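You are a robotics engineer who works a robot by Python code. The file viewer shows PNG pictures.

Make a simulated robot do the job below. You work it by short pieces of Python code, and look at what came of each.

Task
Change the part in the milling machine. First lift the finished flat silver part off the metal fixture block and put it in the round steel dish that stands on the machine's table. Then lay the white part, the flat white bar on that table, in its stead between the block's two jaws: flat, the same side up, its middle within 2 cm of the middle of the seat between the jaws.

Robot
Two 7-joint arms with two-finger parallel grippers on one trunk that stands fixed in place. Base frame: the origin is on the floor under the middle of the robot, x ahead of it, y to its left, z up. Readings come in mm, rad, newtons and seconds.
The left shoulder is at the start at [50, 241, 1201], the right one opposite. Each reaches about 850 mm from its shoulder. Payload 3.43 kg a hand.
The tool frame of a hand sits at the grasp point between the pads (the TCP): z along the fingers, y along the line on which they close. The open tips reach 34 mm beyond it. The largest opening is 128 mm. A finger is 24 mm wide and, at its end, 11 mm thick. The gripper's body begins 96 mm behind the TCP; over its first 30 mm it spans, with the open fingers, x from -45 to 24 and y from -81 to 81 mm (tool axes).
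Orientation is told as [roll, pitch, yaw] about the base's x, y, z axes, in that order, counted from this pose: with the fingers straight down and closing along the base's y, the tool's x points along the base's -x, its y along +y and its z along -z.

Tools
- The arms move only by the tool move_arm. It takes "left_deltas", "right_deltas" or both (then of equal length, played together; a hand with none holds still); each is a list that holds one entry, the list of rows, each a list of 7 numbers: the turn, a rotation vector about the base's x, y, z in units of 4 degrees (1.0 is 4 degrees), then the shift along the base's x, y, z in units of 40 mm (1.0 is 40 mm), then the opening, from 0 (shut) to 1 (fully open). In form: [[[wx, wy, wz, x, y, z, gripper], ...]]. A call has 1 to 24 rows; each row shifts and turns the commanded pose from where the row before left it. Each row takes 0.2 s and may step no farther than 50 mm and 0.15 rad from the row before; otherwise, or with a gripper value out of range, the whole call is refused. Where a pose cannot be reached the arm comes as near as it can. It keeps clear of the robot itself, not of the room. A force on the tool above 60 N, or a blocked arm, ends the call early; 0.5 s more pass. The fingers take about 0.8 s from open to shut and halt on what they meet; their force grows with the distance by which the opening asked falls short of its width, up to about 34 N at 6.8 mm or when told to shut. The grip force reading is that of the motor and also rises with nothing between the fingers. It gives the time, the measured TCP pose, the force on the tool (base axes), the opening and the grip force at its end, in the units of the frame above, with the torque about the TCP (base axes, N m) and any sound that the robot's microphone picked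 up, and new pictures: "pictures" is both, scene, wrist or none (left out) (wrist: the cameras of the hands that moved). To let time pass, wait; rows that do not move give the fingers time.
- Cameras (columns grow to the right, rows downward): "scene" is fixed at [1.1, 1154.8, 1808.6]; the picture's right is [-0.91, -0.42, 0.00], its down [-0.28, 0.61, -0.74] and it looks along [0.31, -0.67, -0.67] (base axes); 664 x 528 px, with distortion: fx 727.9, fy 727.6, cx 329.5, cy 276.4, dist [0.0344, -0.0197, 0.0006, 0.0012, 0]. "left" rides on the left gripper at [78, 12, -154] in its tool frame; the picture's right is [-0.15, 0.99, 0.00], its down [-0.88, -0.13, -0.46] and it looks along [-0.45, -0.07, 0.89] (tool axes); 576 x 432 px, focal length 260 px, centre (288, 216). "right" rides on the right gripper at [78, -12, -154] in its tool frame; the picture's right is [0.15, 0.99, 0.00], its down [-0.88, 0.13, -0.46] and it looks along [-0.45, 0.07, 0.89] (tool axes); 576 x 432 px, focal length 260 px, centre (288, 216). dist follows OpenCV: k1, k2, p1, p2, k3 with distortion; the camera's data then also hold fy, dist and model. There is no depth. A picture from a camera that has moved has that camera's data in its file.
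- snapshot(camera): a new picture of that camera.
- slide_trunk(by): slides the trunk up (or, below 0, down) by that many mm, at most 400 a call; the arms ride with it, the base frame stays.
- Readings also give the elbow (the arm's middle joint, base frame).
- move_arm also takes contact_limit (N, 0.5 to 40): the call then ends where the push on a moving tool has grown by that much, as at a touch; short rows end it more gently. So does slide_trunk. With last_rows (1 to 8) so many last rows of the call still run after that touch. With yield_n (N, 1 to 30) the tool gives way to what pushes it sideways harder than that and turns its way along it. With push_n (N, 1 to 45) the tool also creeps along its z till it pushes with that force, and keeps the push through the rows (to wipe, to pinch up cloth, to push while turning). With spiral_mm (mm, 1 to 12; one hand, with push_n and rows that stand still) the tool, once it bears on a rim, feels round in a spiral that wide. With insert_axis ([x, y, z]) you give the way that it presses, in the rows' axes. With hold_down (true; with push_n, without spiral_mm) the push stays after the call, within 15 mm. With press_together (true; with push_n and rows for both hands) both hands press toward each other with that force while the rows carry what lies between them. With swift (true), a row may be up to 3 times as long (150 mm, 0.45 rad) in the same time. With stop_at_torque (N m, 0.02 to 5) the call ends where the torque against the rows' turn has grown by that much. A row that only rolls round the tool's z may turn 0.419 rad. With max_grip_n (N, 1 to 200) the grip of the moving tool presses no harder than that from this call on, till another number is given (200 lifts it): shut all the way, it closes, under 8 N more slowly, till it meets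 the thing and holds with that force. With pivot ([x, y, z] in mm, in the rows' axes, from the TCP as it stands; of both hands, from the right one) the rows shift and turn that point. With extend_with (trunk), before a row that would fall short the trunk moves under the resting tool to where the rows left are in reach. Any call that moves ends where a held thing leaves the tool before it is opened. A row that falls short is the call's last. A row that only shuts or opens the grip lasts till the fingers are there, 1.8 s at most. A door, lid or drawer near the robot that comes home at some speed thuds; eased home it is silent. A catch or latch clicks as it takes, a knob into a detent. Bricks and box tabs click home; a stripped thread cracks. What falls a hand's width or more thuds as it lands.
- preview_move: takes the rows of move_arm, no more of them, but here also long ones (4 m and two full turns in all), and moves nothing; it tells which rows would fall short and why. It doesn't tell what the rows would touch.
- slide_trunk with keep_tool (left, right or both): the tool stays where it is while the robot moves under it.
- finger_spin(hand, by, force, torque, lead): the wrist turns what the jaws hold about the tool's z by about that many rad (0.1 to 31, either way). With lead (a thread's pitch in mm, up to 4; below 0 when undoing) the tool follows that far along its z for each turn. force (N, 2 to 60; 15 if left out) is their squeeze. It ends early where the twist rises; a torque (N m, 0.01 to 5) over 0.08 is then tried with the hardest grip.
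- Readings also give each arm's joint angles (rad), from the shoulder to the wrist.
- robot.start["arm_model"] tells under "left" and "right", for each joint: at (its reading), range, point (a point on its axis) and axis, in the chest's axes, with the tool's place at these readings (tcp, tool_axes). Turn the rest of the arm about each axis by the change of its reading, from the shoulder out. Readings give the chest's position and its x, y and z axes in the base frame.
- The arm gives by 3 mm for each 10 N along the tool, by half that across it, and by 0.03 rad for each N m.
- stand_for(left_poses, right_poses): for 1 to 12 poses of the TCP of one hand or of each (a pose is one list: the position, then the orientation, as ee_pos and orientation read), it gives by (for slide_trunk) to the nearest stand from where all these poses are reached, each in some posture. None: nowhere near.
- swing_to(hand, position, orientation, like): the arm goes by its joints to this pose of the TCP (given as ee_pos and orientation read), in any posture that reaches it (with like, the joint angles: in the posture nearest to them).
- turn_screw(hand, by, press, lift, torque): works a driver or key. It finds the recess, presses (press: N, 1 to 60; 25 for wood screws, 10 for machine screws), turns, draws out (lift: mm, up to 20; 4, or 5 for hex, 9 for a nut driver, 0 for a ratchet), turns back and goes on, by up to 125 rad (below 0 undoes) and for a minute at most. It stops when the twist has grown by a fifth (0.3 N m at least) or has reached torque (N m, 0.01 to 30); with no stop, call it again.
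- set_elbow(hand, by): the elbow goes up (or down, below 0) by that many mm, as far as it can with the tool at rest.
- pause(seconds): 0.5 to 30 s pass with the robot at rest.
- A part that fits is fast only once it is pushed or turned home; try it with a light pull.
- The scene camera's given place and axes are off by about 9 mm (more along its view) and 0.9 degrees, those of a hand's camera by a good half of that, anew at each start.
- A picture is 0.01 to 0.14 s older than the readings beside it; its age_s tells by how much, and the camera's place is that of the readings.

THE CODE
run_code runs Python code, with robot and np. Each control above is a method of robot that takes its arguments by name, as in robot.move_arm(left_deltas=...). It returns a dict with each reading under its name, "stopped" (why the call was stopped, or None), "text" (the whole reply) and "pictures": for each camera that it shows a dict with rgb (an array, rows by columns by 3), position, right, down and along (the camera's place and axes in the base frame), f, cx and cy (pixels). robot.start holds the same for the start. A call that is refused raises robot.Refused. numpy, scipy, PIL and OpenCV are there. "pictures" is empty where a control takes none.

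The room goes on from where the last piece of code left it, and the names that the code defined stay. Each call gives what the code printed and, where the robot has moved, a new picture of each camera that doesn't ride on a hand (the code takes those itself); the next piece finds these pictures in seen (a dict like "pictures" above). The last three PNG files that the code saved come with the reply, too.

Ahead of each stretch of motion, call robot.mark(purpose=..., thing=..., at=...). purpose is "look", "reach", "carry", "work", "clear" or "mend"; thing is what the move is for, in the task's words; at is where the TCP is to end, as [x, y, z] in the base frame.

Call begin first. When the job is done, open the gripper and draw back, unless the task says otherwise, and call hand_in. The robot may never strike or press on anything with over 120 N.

Request:
begin()

```text
The code runs in /workdir/runs/start0.
t: 0.0
left_ee_pos: [216.2, 303.5, 1183.6]
left_orientation: [0.0, 0.001, 0.0]
left_ft_force: [-0.8, -0.4, 0.0]
left_moment: [0.01, -0.01, 0.01]
left_opening: 128.0
left_grasp_force: 0.1
left_joint angles: [0.401, 2.084, 0.354, 2.316, -0.675, 1.74, -2.328]
left_elbow: [5.6, 506.4, 1353.9]
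right_ee_pos: [370.9, 37.5, 1177.2]
right_orientation: [0.001, -0.001, 0.001]
right_ft_force: [0.6, 0.2, 0.4]
right_moment: [-0.03, 0.03, 0.02]
right_opening: 127.9
right_grasp_force: 0.1
right_joint angles: [1.998, 0.091, -1.379, 1.492, 1.99, -1.815, 1.496]
right_elbow: [331.8, -252.4, 1334.3]
trunk travel left (down, up): [-372.0, 29.0]
chest position: [-0.3, -0.0, 1200.5]
chest axes: [[1.0, 0.0, 0.0], [0.0, 1.0, 0.0], [0.0, 0.0, 1.0]]
at 0 s; pictures: scene
```

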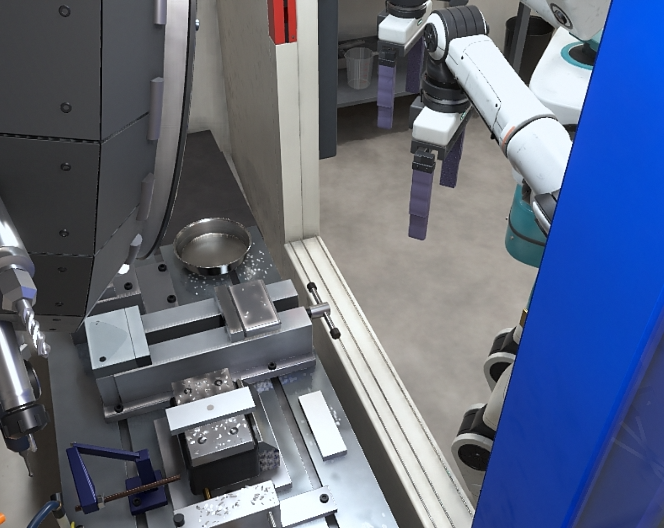

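```python
from PIL import Image
import cv2
print(robot.start.keys())
print(robot.start['arm_model'])
pics={}
for c in ['scene','left','right']:
    r=robot.snapshot(camera=c)
    p=r['pictures'][c]; pics[c]=p
    print(c,{k:v for k,v in p.items() if k!='rgb'})
    im=Image.fromarray(p['rgb']); im=im.resize((im.width*2,im.height*2),Image.LANCZOS); im.save(c+'0.png')
```

```text
dict_keys(['stopped', 'text', 't', 'left_ee_pos', 'left_orientation', 'left_ft_force', 'left_moment', 'left_opening', 'left_grasp_force', 'left_joint angles', 'left_elbow', 'right_ee_pos', 'right_orientation', 'right_ft_force', 'right_moment', 'right_opening', 'right_grasp_force', 'right_joint angles', 'right_elbow', 'trunk travel left (down, up)', 'chest position', 'chest axes', 'pictures', 'arm_model'])
{'left': {'at': [0.4009, 2.08357, 0.35483, 2.31535, -0.67579, 1.73957, -2.32879], 'range': [[-1.15192, 2.96706], [-0.40143, 2.56563], [-2.56563, 2.56563], [0.03491, 2.51327], [-2.86234, 2.86234], [-2.00713, 2.00713], [-3.00197, 3.00197]], 'point': [[50.0, 176.7, 0.0], [50.0, 241.1, 0.0], [32.2, 322.2, 42.0], [5.6, 507.9, 152.9], [77.9, 449.7, 184.4], [216.2, 303.6, 218.7], [216.2, 303.6, 163.7]], 'axis': [[0.0, -1.0, 0.0], [0.9207, 0.0, 0.3902], [0.1914, -0.8714, -0.4516], [0.6388, 0.46, -0.6167], [-0.6777, 0.7159, -0.1681], [0.7262, 0.6875, -0.0001], [0.0, 0.0001, 1.0]], 'slides': [False, False, False, False, False, False, False], 'tcp': [216.1, 303.6, -17.3], 'tool_axes': [[-1.0, 0.0, 0.0], [0.0, 1.0, -0.0001], [0.0, -0.0001, -1.0]]}, 'right': {'at': [1.99788, 0.09041, -1.37933, 1.49295, 1.98985, -1.81444, 1.49627], 'range': [[-1.15192, 2.96706], [-0.40143, 2.56563], [-2.56563, 2.56563], [0.03491, 2.51327], [-2.86234, 2.86234], [-2.00713, 2.00713], [-3.00197, 3.00197]], 'point': [[50.0, -176.8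, 0.0], [50.0, -241.2, 0.0], [134.3, -249.6, 38.4], [331.0, -249.6, 132.1], [356.1, -160.0, 163.2], [370.8, 37.4, 212.4], [370.8, 37.4, 157.4]], 'axis': [[0.0, -1.0, 0.0], [0.4143, 0.0, -0.9101], [0.9064, -0.0904, 0.4126], [-0.4224, -0.1896, 0.8864], [0.0724, 0.9677, 0.2415], [0.9972, -0.0746, 0.0001], [0.0001, 0.0002, -1.0]], 'slides': [False, False, False, False, False, False, False], 'tcp': [370.9, 37.4, -23.6], 'tool_axes': [[-1.0, 0.0002, -0.0001], [0.0002, 1.0, 0.0002], [0.0001, 0.0002, -1.0]]}}
scene {'position': array([1.1000e+00, 1.1548e+03, 1.8086e+03]), 'right': array([-0.9068, -0.4215,  0.    ]), 'down': array([-0.2815,  0.6057, -0.7442]), 'along': array([ 0.3137, -0.6749, -0.668 ]), 'f': 727.9, 'cx': 329.5, 'cy': 276.4, 'fy': 727.6, 'dist': array([ 0.0344, -0.0197,  0.0006,  0.0012,  0.    ]), 'model': 'radial', 'age_s': 0.053}
left {'position': array([ 137.5,  315.2, 1337.9]), 'right': array([ 1.467e-01,  9.892e-01, -7.000e-04]), 'down': array([ 0.8808, -0.1302,  0.4553]), 'along': array([ 0.4503, -0.0674, -0.8903]), 'f': 259.9, 'cx': 288.0, 'cy': 216.0, 'age_s': 0.023}
right {'position': array([ 293.2,   25.1, 1331.6]), 'right': array([-1.476e-01,  9.891e-01, -5.000e-04]), 'down': array([0.8808, 0.1316, 0.4548]), 'along': array([ 0.4499,  0.0666, -0.8906]), 'f': 259.9, 'cx': 288.0, 'cy': 216.0, 'age_s': 0.027}
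at 0 s; pictures: scene0.png, left0.png, right0.png
```

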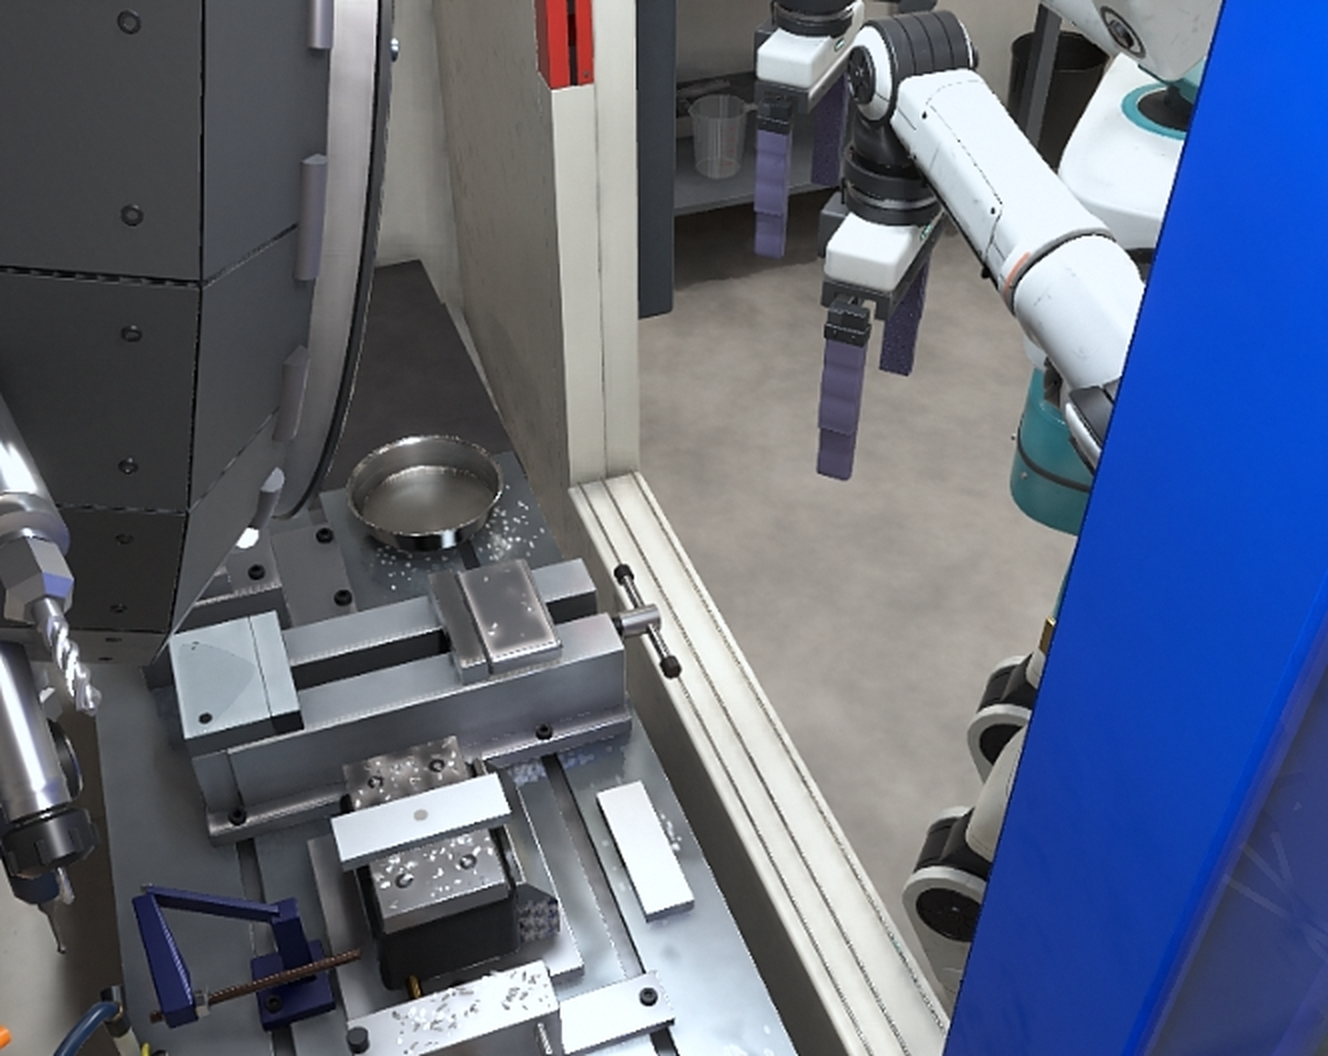

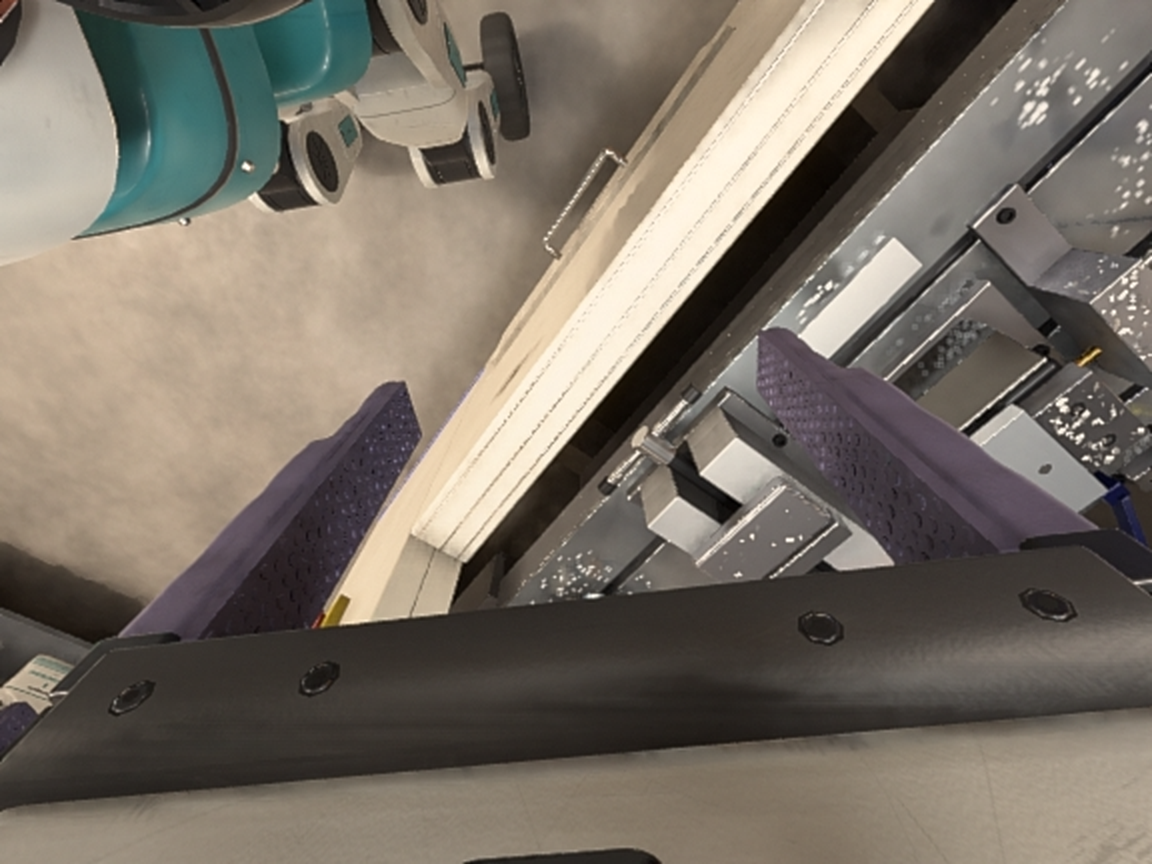

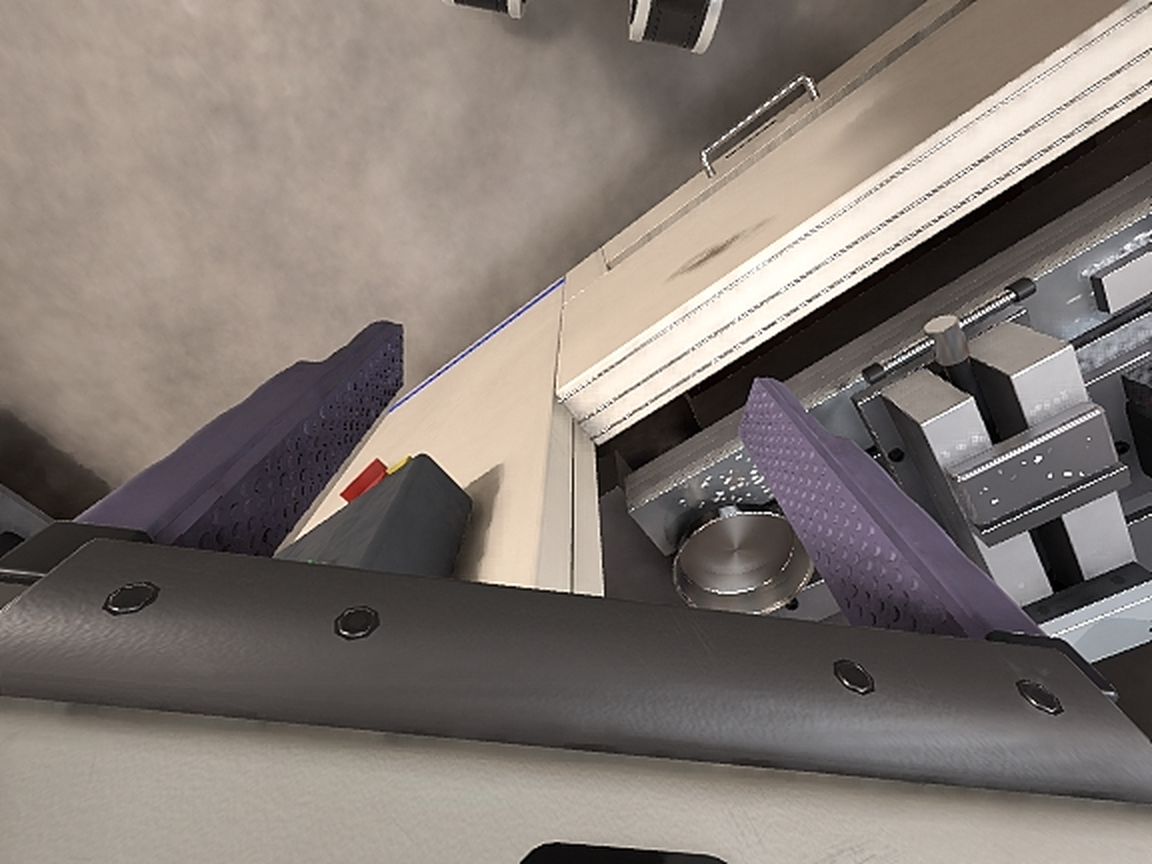

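```python
def ray(p,u,v):
    if 'dist' in p:
        K=np.array([[p['f'],0,p['cx']],[0,p.get('fy',p['f']),p['cy']],[0,0,1]])
        x,y=cv2.undistortPoints(np.array([[[u,v]]],float),K,np.array(p['dist']))[0,0]
    else:
        x,y=(u-p['cx'])/p['f'],(v-p['cy'])/p['f']
    d=x*p['right']+y*p['down']+p['along']
    return np.array(p['position'],float),d/np.linalg.norm(d)
def proj(p,X):
    X=np.array(X,float)-p['position']
    c=np.array([X@p['right'],X@p['down'],X@p['along']])
    if 'dist' in p:
        K=np.array([[p['f'],0,p['cx']],[0,p.get('fy',p['f']),p['cy']],[0,0,1]])
        return cv2.projectPoints(c.reshape(1,3),np.zeros(3),np.zeros(3),K,np.array(p['dist']))[0][0,0]
    return np.array([p['cx']+p['f']*c[0]/c[2],p['cy']+p['f']*c[1]/c[2]])
def tri(*obs):
    A=np.zeros((3,3));b=np.zeros(3);R=[]
    for p,u,v in obs:
        o,d=ray(p,u,v);M=np.eye(3)-np.outer(d,d);A+=M;b+=M@o;R.append((o,M))
    X=np.linalg.solve(A,b)
    return X.round(1),[round(float(np.linalg.norm(M@(X-o))),1) for o,M in R]
def onz(p,u,v,z):
    o,d=ray(p,u,v);return o+d*(z-o[2])/d[2]
from PIL import ImageDraw
def crop(p,x0,y0,x1,y1,s,name,pts=(),grid=10):
    im=Image.fromarray(p['rgb']).crop((x0,y0,x1,y1)).resize(((x1-x0)*s,(y1-y0)*s),Image.BICUBIC)
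    d=ImageDraw.Draw(im)
    for x in range((x0+grid-1)//grid*grid,x1,grid):
        X=(x-x0+.5)*s; d.line([X,0,X,7],fill='yellow'); d.text((X+2,7),str(x),fill='yellow')
    for y in range((y0+grid-1)//grid*grid,y1,grid):
        Y=(y-y0+.5)*s; d.line([0,Y,7,Y],fill='yellow'); d.text((9,Y-4),str(y),fill='yellow')
    for q in pts:
        X=(q[0]-x0+.5)*s;Y=(q[1]-y0+.5)*s
        d.line([X-5,Y,X+5,Y],fill='red');d.line([X,Y-5,X,Y+5],fill='red')
    im.save(name)
crop(pics['scene'],150,350,360,520,6,'a.png')
crop(pics['left'],380,100,576,290,6,'b.png')
crop(pics['right'],320,110,576,330,5,'c.png')
```

```text
at 0 s; pictures: a.png, b.png, c.png
```

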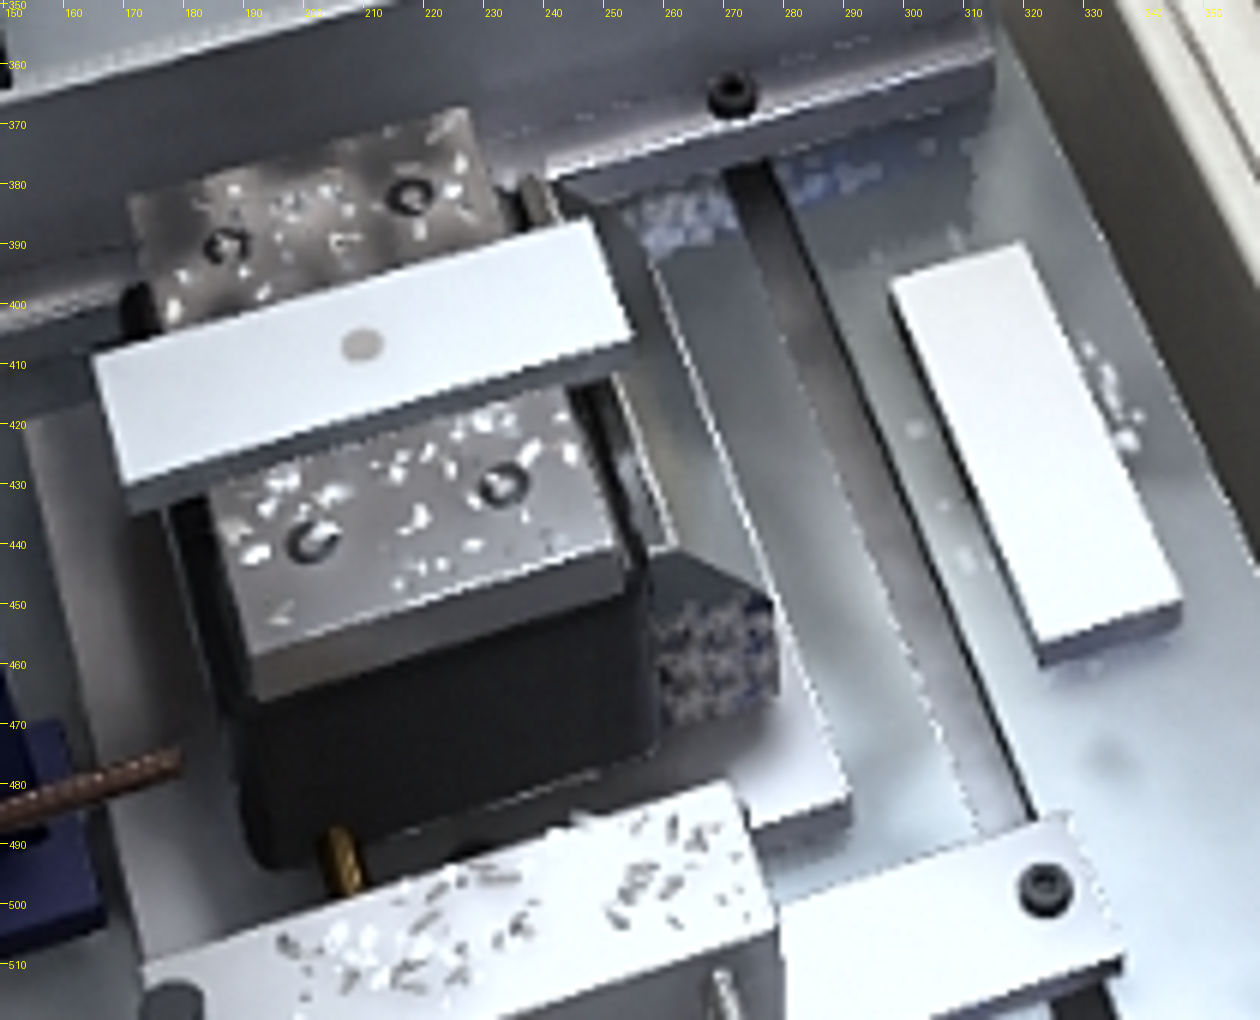

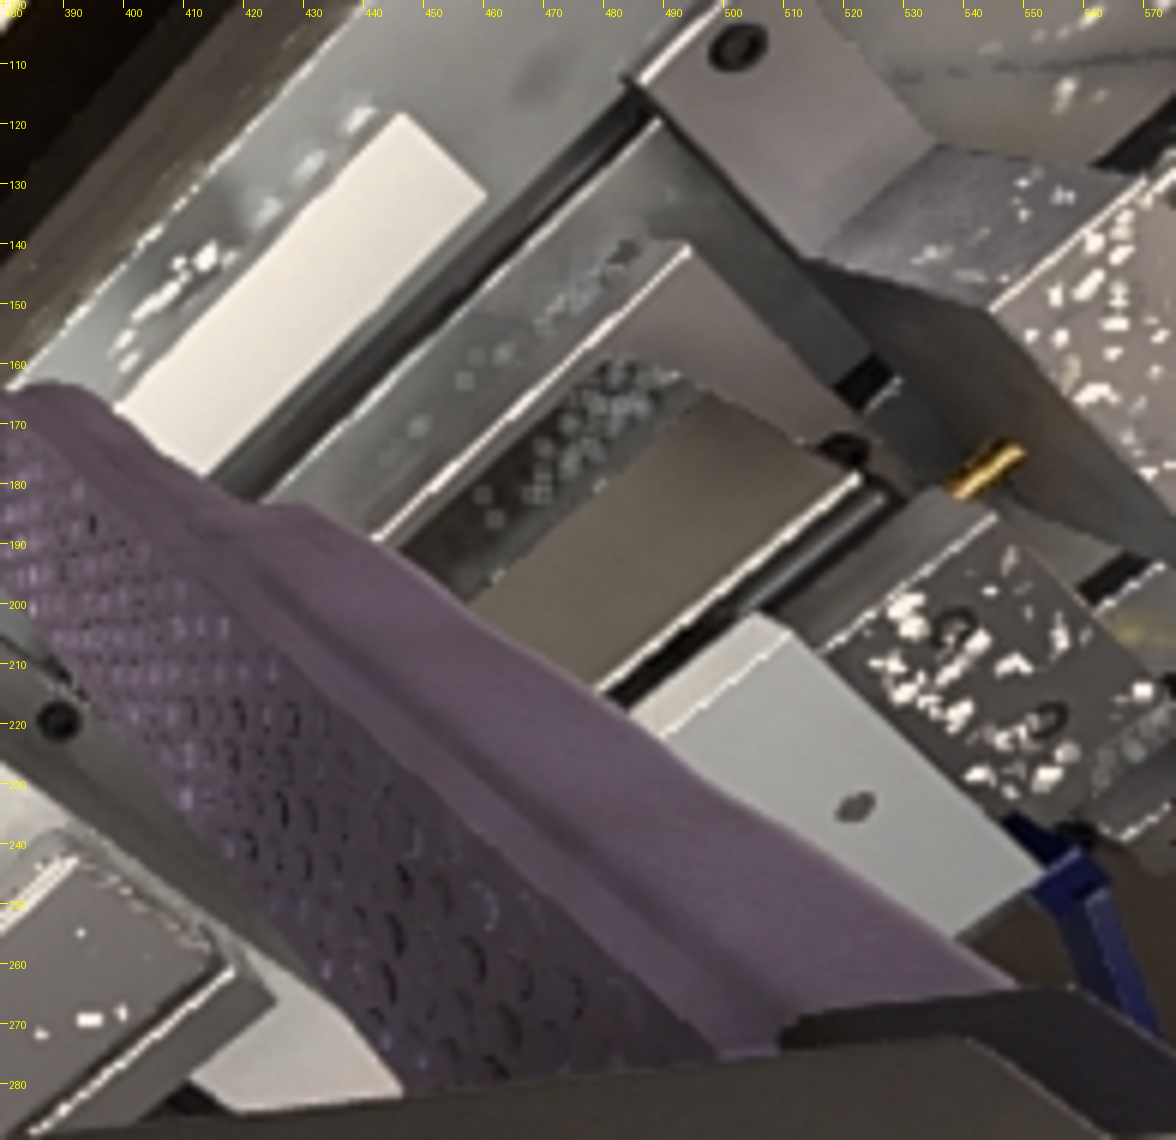

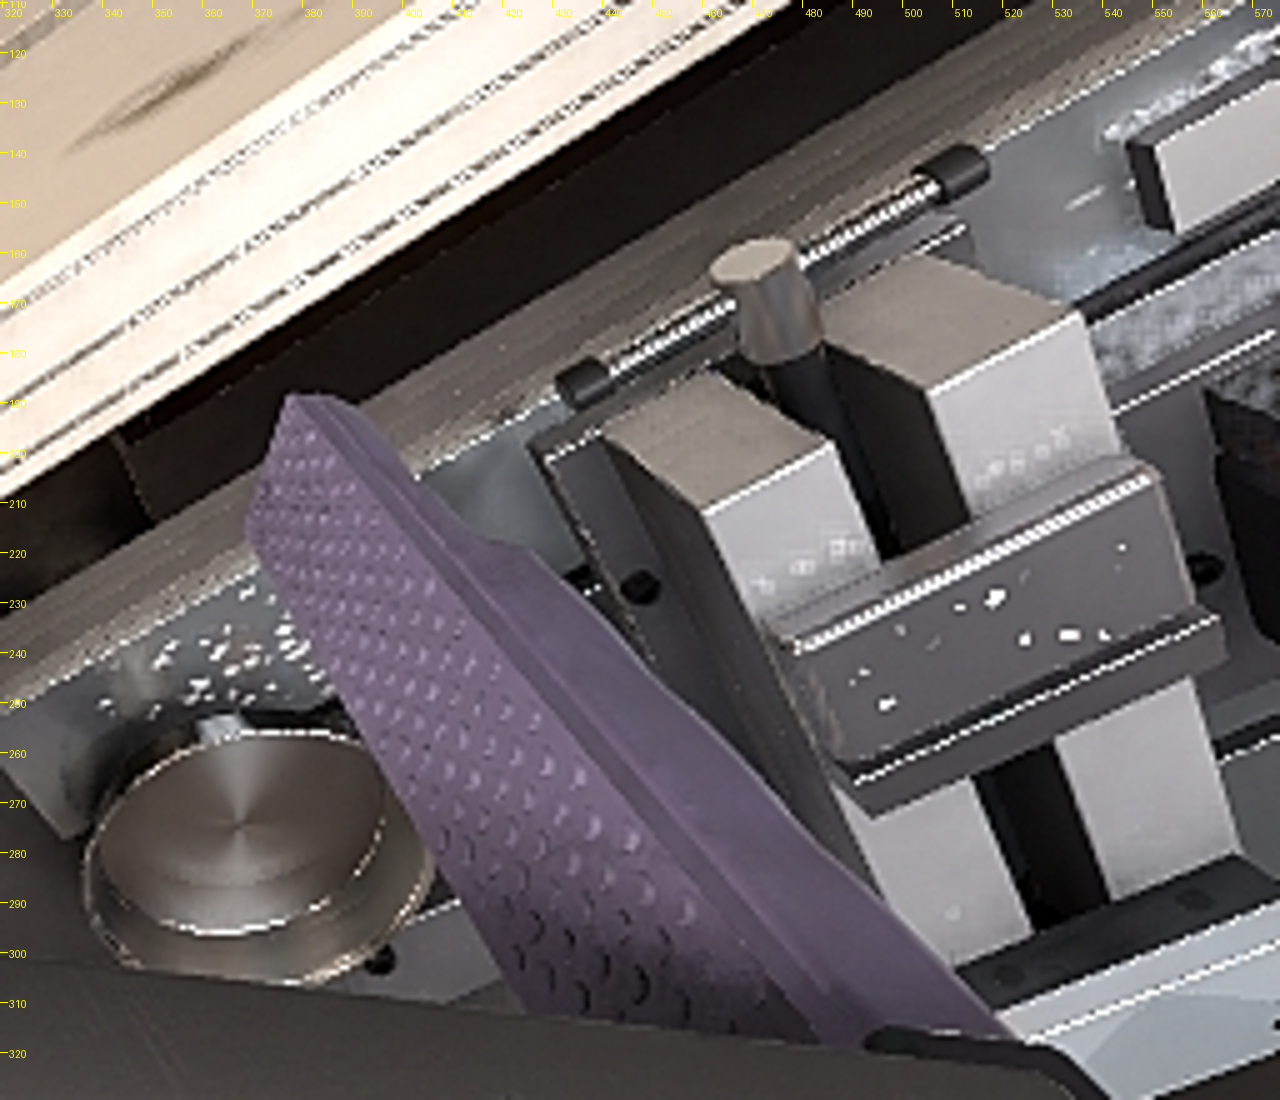

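```python
S,L,R=pics['scene'],pics['left'],pics['right']
def A(x,y): return (S,150+x/6-.5,350+y/6-.5)
def B(x,y): return (L,380+x/6-.5,100+y/6-.5)
def C(x,y): return (R,320+x/5-.5,110+y/5-.5)
def S2(x,y): return (S,x/2-.5,y/2-.5)
def L2(x,y): return (L,x/2-.5,y/2-.5)
def R2(x,y): return (R,x/2-.5,y/2-.5)
M={
'hole':[A(362,345),B(855,807)],
'silver c near +':[A(632,336),B(795,636)],
'white c1':[A(1182,597),B(402,113)],
'white c2':[A(1040,643),B(487,194)],
'white c3':[A(1021,241),C(1155,145)],
'white c4':[A(891,281),C(1174,230)],
'bolt clamp':[A(1045,886),B(741,48)],
'bolt vise':[A(732,92),B(60,722),C(1207,568)],
'jawscrew1':[A(504,485),B(955,626)],
'jawscrew2':[A(313,541),B(1047,720)],
'jaw corner':[A(618,545),B(997,514)],
'plate corner':[A(850,795),B(690,248)],
'block corner':[A(728,782),B(990,312)],
'handle1':[S2(624,574),L2(608,485),C(583,382)],
'handle2':[S2(670,667),L2(690,395),C(955,172)],
'sill':[S2(638,474),L2(412,535),R2(557,398)],
'sill2':[S2(570,488),L2(463,562),R2(597,443)],
}
for k,v in M.items(): print(k,*tri(*v))
```

```text
hole [411.8 650.2 988.1] [10.1, 10.1]
silver c near + [356.1 621.3 989.2] [9.6, 9.6]
white c1 [236.8 565.1 887.7] [10.6, 10.6]
white c2 [262.9 592.  886.6] [11.0, 11.0]
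white c3 [321.4 476.6 884.6] [12.0, 12.0]
white c4 [347.3 502.8 882.8] [12.2, 12.2]
bolt clamp [233.1 652.4 888.5] [10.7, 10.7]
bolt vise [409.7 487.7 930.7] [7.9, 34.6, 34.0]
jawscrew1 [363.9 666.5 982.7] [10.3, 10.3]
jawscrew2 [395.4 698.  982.7] [10.1, 10.1]
jaw corner [333.4 668.5 981.8] [9.6, 9.6]
plate corner [286.  650.6 887.7] [10.6, 10.6]
block corner [296.1 689.3 941.9] [9.5, 9.5]
handle1 [419.1 300.9 916.6] [17.0, 8.1, 10.0]
handle2 [334.3 385.4 918.9] [15.7, 6.8, 9.4]
sill [532.7  37.8 800.8] [17.0, 7.2, 10.3]
sill2 [586.6  91.8 799.6] [19.6, 6.7, 13.6]
at 0 s; pictures: none, as the robot has not moved
```

```python
st=robot.start
tips=[]
for h in ['left','right']:
    c=np.array(st[h+'_ee_pos'])
    for sy in (1,-1):
        for yy in (64,75):
            for sx in (1,-1):
                tips.append(c+[12*sx,sy*yy,-34])
crop(S,360,80,480,250,7,'a.png',[proj(S,t) for t in tips])
crop(L,150,130,450,260,4,'b.png',[proj(L,t) for t in tips[:8]])
crop(R,150,130,450,260,4,'c.png',[proj(R,t) for t in tips[8:]])
print([proj(S,t).round(1) for t in tips])
```

```text
[array([417.5, 241.2]), array([433.5, 245.7]), array([414.8, 245.7]), array([430.9, 250.2]), array([445.7, 193.9]), array([460.6, 197.7]), array([447.9, 190.1]), array([462.8, 193.9]), array([385.4, 133.4]), array([398.3, 136.4]), array([383.1, 136.4]), array([396. , 139.5]), array([410.9, 100.9]), array([423. , 103.5]), array([412.9,  98.2]), array([425. , 100.9])]
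at 0 s; pictures: a.png, b.png, c.png
```

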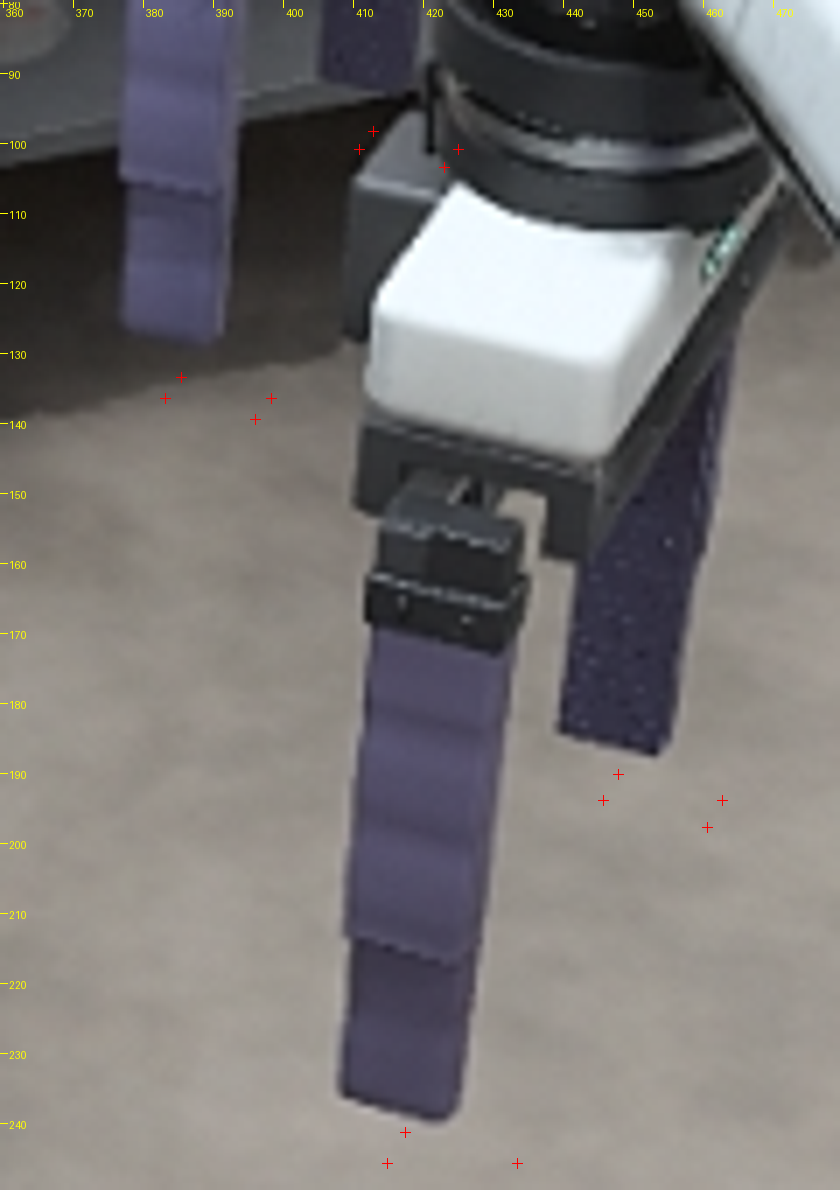

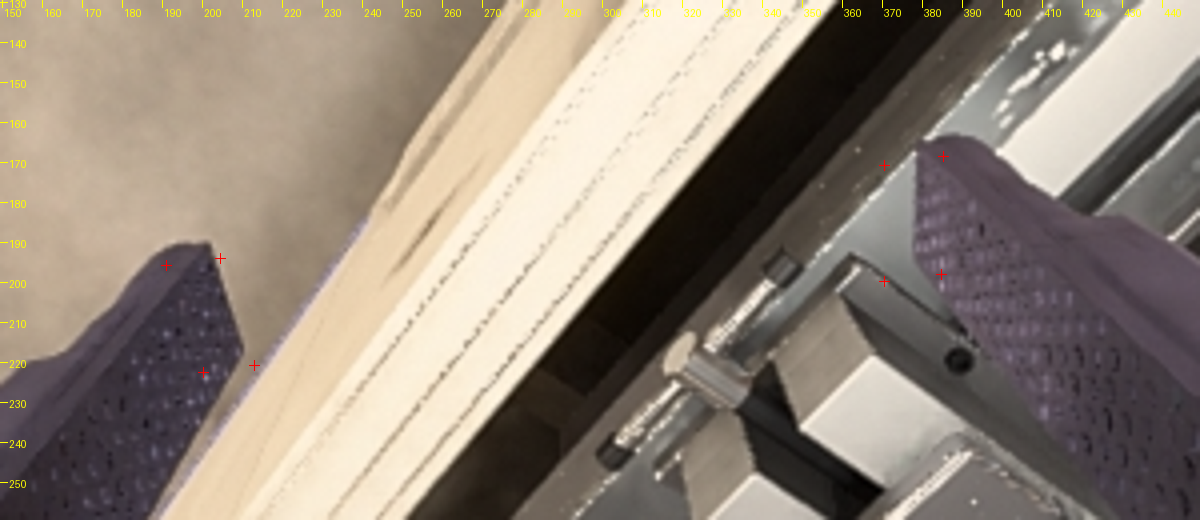

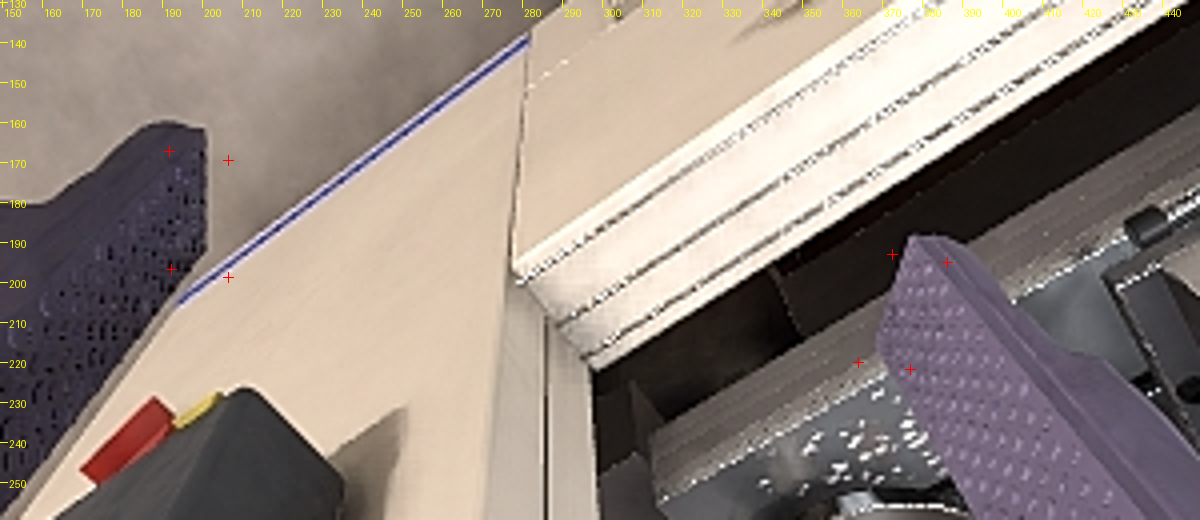

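```python
from scipy.spatial.transform import Rotation as Rot
from scipy.optimize import least_squares
S['cam']='scene';L['cam']='left';R['cam']='right'
M['bolt vise']=M['bolt vise'][:2]
def corr(p,c):
    Rm=np.array([p['right'],p['down'],p['along']]).T
    q=dict(p);q['position']=p['position']+Rm@c[:3]
    Rn=Rm@Rot.from_rotvec(np.radians(c[3:])).as_matrix()
    q['right'],q['down'],q['along']=Rn.T
    return q
def F(x,y): return (S,360+x/7-.5,80+y/7-.5)
def G(p,x,y): return (p,150+x/4-.5,130+y/4-.5)
cl=np.array(st['left_ee_pos']);cr=np.array(st['right_ee_pos'])
# (center,sx,sy,outer,obs)
FT=[(cl,1,1,1,F(338,1098)),(cl,-1,1,1,F(452,1126)),(cl,1,-1,0,F(557,733)),(cl,-1,-1,0,F(662,758)),
(cr,1,1,1,F(121,328)),(cr,-1,1,1,F(213,348)),(cr,1,-1,0,F(321,78)),(cr,-1,-1,0,F(408,94)),
(cl,-1,-1,0,G(L,210,243)),(cl,1,-1,0,G(L,245,350)),(cl,-1,1,0,G(L,917,143)),(cl,1,1,0,G(L,914,258)),
(cr,-1,-1,0,G(R,205,129)),(cr,1,-1,0,G(R,208,250)),(cr,-1,1,0,G(R,909,236)),(cr,1,1,0,G(R,875,342))]
names=['scene','left','right']
def nxy(o):
    p,u,v=o;_,d=ray(p,u,v);return np.array([d@p['right'],d@p['down']])/(d@p['along'])
def BA(M,samez=(),verbose=True):
    keys=list(M);X0=np.array([tri(*M[k])[0] for k in keys])
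    N={k:[nxy(o) for o in M[k]] for k in keys};NF=[nxy(f[4]) for f in FT]
    def res(x):
        cc=dict(zip(names,x[:18].reshape(3,6)));g=x[18:21];X=x[21:].reshape(-1,3)
        r=[cc['scene']/[7,7,12,.6,.6,.6],cc['left']/[4,4,6,.4,.4,.4],cc['right']/[4,4,6,.4,.4,.4],g/[1.5,3,3]]
        cache={}
        def pr(p,P,n,s):
            if id(p) not in cache: cache[id(p)]=corr(p,cc[p['cam']])
            q=cache[id(p)];d=P-q['position']
            return (np.array([d@q['right'],d@q['down']])/(d@q['along'])-n)*p['f']/s
        for k,P in zip(keys,X):
            for o,n in zip(M[k],N[k]): r.append(pr(o[0],P,n,.6))
        for (c,sx,sy,out,o),n in zip(FT,NF):
            r.append(pr(o[0],c+[12*sx+g[0],sy*(64+g[1]+9*out),-34+g[2]],n,1.))
        for grp in samez:
            z=np.array([X[keys.index(k),2] for k in grp]);r.append((z-z.mean())/.3)
        return np.concatenate(r)
    s=least_squares(res,np.r_[np.zeros(21),X0.ravel()],loss='soft_l1',f_scale=2)
    cc=dict(zip(names,s.x[:18].reshape(3,6)));P=dict(zip(keys,s.x[21:].reshape(-1,3)))
    if verbose:
        print(s.cost,{k:v.round(2) for k,v in cc.items()},s.x[18:21].round(1))
        for k in keys: print(k,P[k].round(1),[ (proj(corr(o[0],cc[o[0]['cam']]),P[k])-o[1:]).round(1).tolist() for o in M[k]])
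    return cc,P
SZ=[['white c1','white c2','white c3','white c4'],['hole','silver c near +'],['sill','sill2'],['jawscrew1','jawscrew2']]
cc,P=BA(M,SZ)
Sc,Lc,Rc=[corr(p,cc[p['cam']]) for p in (S,L,R)]
crop(S,160,205,280,295,9,'a.png')
```

```text
14.702233190972288 {'scene': array([ 4.  ,  1.71,  2.49, -0.62,  0.41, -0.22]), 'left': array([-1.91,  2.82,  5.93, -0.01,  0.03, -0.02]), 'right': array([ 0.47,  2.49,  4.78, -0.47,  0.01, -0.04])} [-0.7  1.6  1.2]
hole [407.8 648.9 979.5] [[0.1, -0.2], [0.2, 0.1]]
silver c near + [352.4 620.4 979.6] [[-0.3, -0.1], [-0.1, -0.4]]
white c1 [232.8 565.5 874.4] [[0.0, 0.3], [-0.2, 0.1]]
white c2 [259.  592.4 874.4] [[0.2, 0.2], [-0.0, 0.3]]
white c3 [317.6 480.8 874.4] [[-0.1, 0.1], [-0.1, -0.2]]
white c4 [343.7 506.5 874.3] [[0.0, -0.5], [0.4, 0.1]]
bolt clamp [229.1 653.4 877. ] [[0.3, 0.1], [0.1, 0.4]]
bolt vise [408.2 474.3 883.7] [[0.2, 0.2], [0.0, 0.3]]
jawscrew1 [360.2 665.7 973.5] [[0.2, 0.1], [0.1, 0.2]]
jawscrew2 [391.7 697.  973.5] [[0.0, 0.0], [-0.0, 0.0]]
jaw corner [329.8 668.1 972.3] [[-0.2, -0.2], [0.0, -0.3]]
plate corner [282.1 651.1 876.5] [[0.1, 0.0], [0.0, 0.1]]
block corner [292.4 689.5 931.8] [[-0.3, -0.2], [-0.0, -0.4]]
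handle1 [418.4 301.2 909.1] [[0.1, 0.4], [-0.4, 0.4], [0.2, 0.0]]
handle2 [333.6 386.7 910.8] [[0.4, -0.4], [1.1, -0.2], [-0.4, 0.2]]
sill [531.6  38.2 792.7] [[-0.6, -0.5], [0.1, -0.2], [0.0, -0.7]]
sill2 [585.   92.5 792.7] [[0.3, 0.2], [-0.0, -0.3], [-0.1, 0.6]]
at 0 s; pictures: a.png
```

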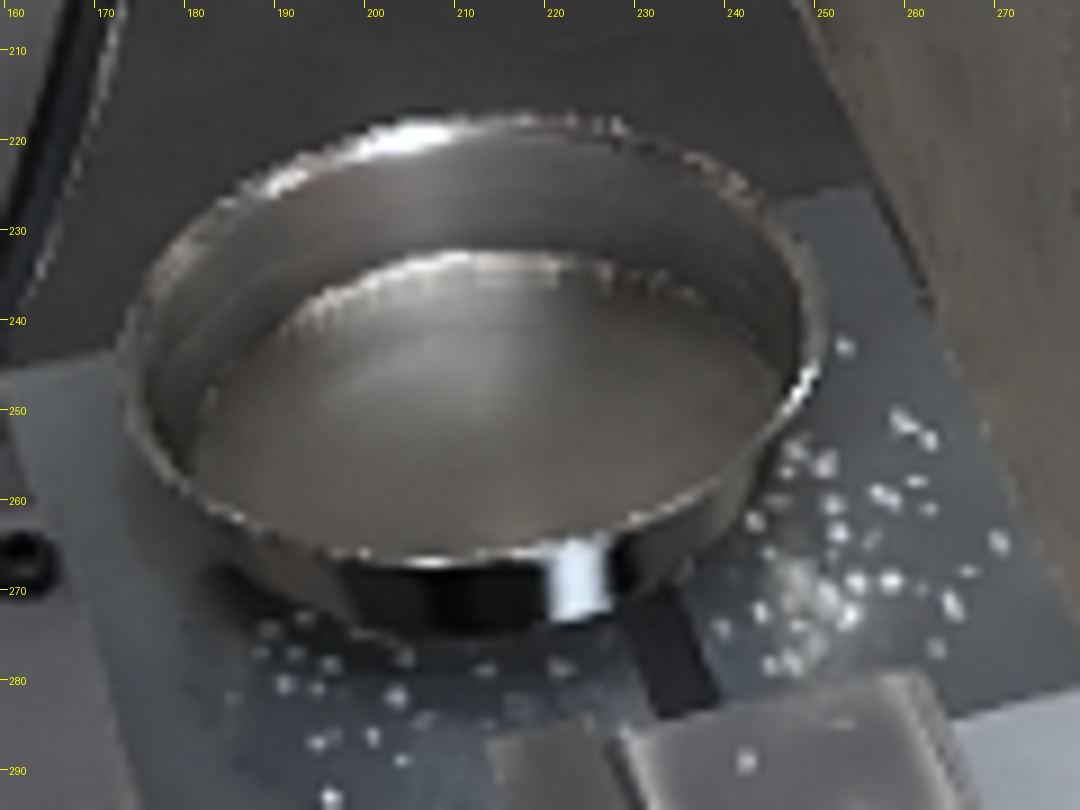

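```python
U=np.array([1,1,0])/2**.5;V=np.array([-1,1,0])/2**.5;Z=np.array([0,0,1.])
def uv(X): return np.array([X@U,X@V,X[2]]).round(1)
def xy(u,v,z): return u*U+v*V+z*Z
def oz(o,z): return onz(corr(o[0],cc[o[0]['cam']]),o[1],o[2],z)
for k in P: print(k,uv(P[k]))
print('silver',[uv(oz(A(*q),979.5)) for q in [(93,357),(590,219),(632,336),(124,485)]])
print('jaw+',[uv(oz(A(*q),972.5)) for q in [(618,545),(250,657),(210,490),(563,385)]])
print('jaw-',[uv(oz(A(*q),972.5)) for q in [(130,196),(467,106),(505,236),(165,332)]])
def drop(top,bot,z):
    X=oz(top,z);zs=np.arange(z-150,z,.1);p=corr(bot[0],cc[bot[0]['cam']])
    e=[np.linalg.norm(proj(p,[X[0],X[1],zz])-bot[1:]) for zz in zs];return round(z-zs[np.argmin(e)],1),round(min(e),2)
print('thick silver',drop(A(124,485),A(130,516),979.5),drop(B(795,636),B(757,613),979.5),'white',drop(A(1040,643),A(1040,668),874.4),drop(A(1182,597),A(1181,622),874.4),drop(C(1155,145),C(1127,141),874.4))
print('jaw',drop(A(250,657),A(256,700),972.5))
def D(x,y): return (S,160+x/9-.5,205+y/9-.5)
rimS=[D(*q) for q in [(127,370),(160,275),(285,182),(410,138),(530,120),(620,128),(735,180),(800,260),(818,340),(800,395),(700,490),(560,542),(430,561),(330,552),(230,517),(150,450)]]
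rimR=[C(*q) for q in [(88,870),(105,810),(160,762),(250,735),(340,737),(432,860),(400,920),(340,968),(290,984),(130,958),(98,915)]]
botS=[D(*q) for q in [(310,315),(400,270),(480,260),(560,264),(680,295),(205,400)]]
botR=[C(*q) for q in [(104,870),(140,912),(220,933),(300,915),(360,870),(383,820)]]
def circ(obs,z0):
    def r(x): return [np.linalg.norm(oz(o,x[2])[:2]-x[:2])-x[3] for o in obs]
    s=least_squares(r,[600,250,z0,80]);return s.x.round(1),uv(s.x[:3]),np.abs(s.fun).max()
print(circ(rimS+rimR,900),circ(botS+botR,870),oz(C(240,825),867))
print('table corner',uv(oz(D(868,186),864)))
print('vise jaw',[uv(tri(*[(corr(o[0],cc[o[0]['cam']]),o[1],o[2]) for o in obs])[0]) for obs in [[S2(560,645),C(1152,480),L2(783,485)],[S2(525,560),C(795,648),L2(699,566)]]])
crop(S,0,150,230,528,3,'a.png',grid=20)
```

```text
hole [747.2 170.5 979.5]
silver c near + [687.9 189.5 979.6]
white c1 [564.4 235.2 874.4]
white c2 [602.1 235.7 874.4]
white c3 [564.6 115.4 874.4]
white c4 [601.2 115.1 874.3]
bolt clamp [624. 300. 877.]
bolt vise [624.   46.7 883.7]
jawscrew1 [725.4 216.  973.5]
jawscrew2 [769.8 215.9 973.5]
jaw corner [705.6 239.2 972.3]
plate corner [659.9 260.9 876.5]
block corner [694.3 280.8 931.8]
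handle1 [508.8 -82.9 909.1]
handle2 [509.3  37.5 910.8]
sill [ 402.9 -348.9  792.7]
sill2 [ 479.1 -348.2  792.7]
silver [array([806.7, 152.8, 979.5]), array([687.4, 152.8, 979.5]), array([687.5, 189.8, 979.5]), array([806.9, 190.7, 979.5])]
jaw+ [array([705.4, 239.7, 972.5]), array([789.5, 240.2, 972.5]), array([788.7, 193.5, 972.5]), array([705.4, 192.6, 972.5])]
jaw- [array([789.2, 102.3, 972.5]), array([705.5, 102.5, 972.5]), array([707. , 145.3, 972.5]), array([789.4, 145.7, 972.5])]
thick silver (np.float64(11.8), np.float64(0.22)) (np.float64(13.1), np.float64(0.34)) white (np.float64(10.9), np.float64(0.02)) (np.float64(10.9), np.float64(0.0)) (np.float64(10.8), np.float64(0.46))
jaw (np.float64(16.6), np.float64(0.51))
(array([652.1, 259.6, 900.2,  73.4]), array([ 644.7, -277.6,  900.2]), np.float64(2.493039037491286)) (array([654.5, 261. , 868.3,  65. ]), array([ 647.4, -278.2,  868.3]), np.float64(3.0740462244150564)) [656.52053329 261.92050049 867.        ]
table corner [ 540.7 -343.   864. ]
vise jaw [array([603.7,  31.8, 964.9]), array([603. , -75. , 964.8])]
at 0 s; pictures: a.png
```

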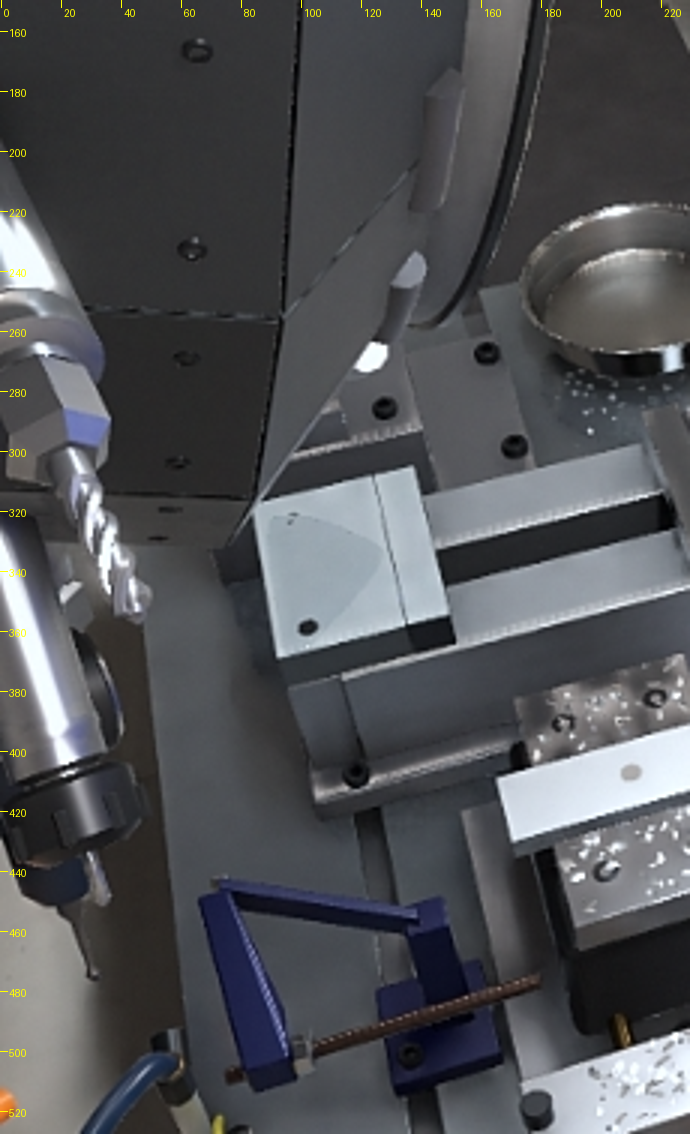

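```python
def along(p,u,v,ax,val):
    o,d=ray(p,u,v);return uv(o+d*(val-o@ax)/(d@ax))
for n,q in dict(drill=(45,355),chuck=(35,290),probe=(31,475),nut=(47,418),ring0=(197,0),ring1=(195,70),ring2=(187,140),ring3=(175,200),ring4=(160,243),ring5=(143,258),drumbot=(73,333)).items():
    print(n,[along(Sc,*q,V,v).tolist() for v in (300,170,0,-150,-280,-400)])
for q in [(610,0),(540,270),(472,528)]: print('door',[along(Sc,*q,U,u).tolist() for u in (403,440,480)])
for q in [(275,43),(297,41),(268,35)]: print('switch',[along(Sc,*q,V,u).tolist() for u in (-348,-320)])
am=st['arm_model']['left']
def fk(q,chest=np.array([0,0,1200.5])):
    Rm=np.eye(3);t=np.zeros(3);pts=[]
    for i in range(7):
        p=np.array(am['point'][i]);a=np.array(am['axis'][i]);pts.append(Rm@p+t+chest)
        Ri=Rot.from_rotvec(a/np.linalg.norm(a)*(q[i]-am['at'][i])).as_matrix()
        t=t+Rm@(p-Ri@p);Rm=Rm@Ri
    return np.array(pts),Rm@np.array(am['tcp'])+t+chest,Rm@np.array(am['tool_axes']).T
for e in (0.035,.2,.4,.6):
    q=list(am['at']);q[3]=e;p=fk(q)[0];print(e,np.linalg.norm(p[5]-p[1]))
poses=dict(silver=[*xy(747,171,1008),0,0,np.pi/4],silverup=[*xy(747,171,1060),0,0,np.pi/4],dish=[654,261,908,0,0,0.3],dishup=[654,261,1000,0,0,0.3],dish2=[638,261,908,0,0,0],dish2up=[638,261,1010,0,0,0],white=[288,536,903,0,0,3*np.pi/4])
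for k,v in poses.items(): print(k,robot.stand_for(left_poses=[[float(a) for a in v]])['text'])
```

```text
drill [[902.3, 300.0, 1287.6], [924.7, 170.0, 1157.3], [954.0, -0.0, 986.8], [979.9, -150.0, 836.3], [1002.3, -280.0, 705.9], [1023.0, -400.0, 585.6]]
chuck [[891.0, 300.0, 1367.9], [910.5, 170.0, 1257.7], [936.1, 0.0, 1113.6], [958.6, -150.0, 986.5], [978.1, -280.0, 876.3], [996.2, -400.0, 774.6]]
probe [[958.4, 300.0, 1116.0], [994.9, 170.0, 942.4], [1042.6, 0.0, 715.5], [1084.8, -150.0, 515.2], [1121.3, -280.0, 341.6], [1155.0, -400.0, 181.4]]
nut [[921.9, 300.0, 1199.6], [949.2, 170.0, 1047.1], [984.9, 0.0, 847.6], [1016.4, -150.0, 671.6], [1043.7, -280.0, 519.0], [1068.9, -400.0, 378.2]]
ring0 [[721.9, 300.0, 1598.3], [698.9, 170.0, 1546.1], [668.8, 0.0, 1477.9], [642.3, -150.0, 1417.7], [619.2, -280.0, 1365.5], [598.0, -400.0, 1317.3]]
ring1 [[729.7, 300.0, 1546.2], [708.6, 170.0, 1480.9], [681.1, 0.0, 1395.5], [656.7, -150.0, 1320.1], [635.7, -280.0, 1254.8], [616.2, -400.0, 1194.6]]
ring2 [[743.3, 300.0, 1487.7], [725.6, 170.0, 1407.6], [702.5, 0.0, 1303.0], [682.2, -150.0, 1210.6], [664.5, -280.0, 1130.6], [648.3, -400.0, 1056.7]]
ring3 [[760.7, 300.0, 1432.0], [747.4, 170.0, 1337.9], [730.1, 0.0, 1214.9], [714.8, -150.0, 1106.4], [701.5, -280.0, 1012.4], [689.3, -400.0, 925.6]]
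ring4 [[779.9, 300.0, 1389.6], [771.4, 170.0, 1284.8], [760.4, -0.0, 1147.9], [750.7, -150.0, 1027.0], [742.2, -280.0, 922.3], [734.5, -400.0, 825.6]]
ring5 [[796.9, 300.0, 1376.9], [792.8, 170.0, 1269.0], [787.3, 0.0, 1127.9], [782.6, -150.0, 1003.4], [778.4, -280.0, 895.5], [774.6, -400.0, 795.8]]
drumbot [[872.8, 300.0, 1306.9], [887.8, 170.0, 1181.3], [907.4, 0.0, 1017.2], [924.6, -150.0, 872.3], [939.6, -280.0, 746.8], [953.4, -400.0, 630.9]]
door [[403.0, 351.5, 1575.1], [440.0, 393.4, 1595.9], [480.0, 438.8, 1618.4]]
door [[403.0, 357.0, 1290.9], [440.0, 398.4, 1337.4], [480.0, 443.2, 1387.5]]
door [[403.0, 360.7, 758.6], [440.0, 401.8, 853.0], [480.0, 446.3, 955.1]]
switch [[480.7, -348.0, 1247.1], [488.7, -320.0, 1260.6]]
switch [[440.6, -348.0, 1244.7], [449.6, -320.0, 1258.2]]
switch [[492.5, -348.0, 1263.3], [500.3, -320.0, 1276.3]]
0.035 610.6928389362629
0.2 611.0316717747743
0.4 605.8733079308154
0.6 594.6629408207431
silver by: 0.0
silverup by: 0.0
dish by: None
dishup by: None
dish2 by: None
dish2up by: None
white by: 0.0
at 0 s; pictures: scene
```

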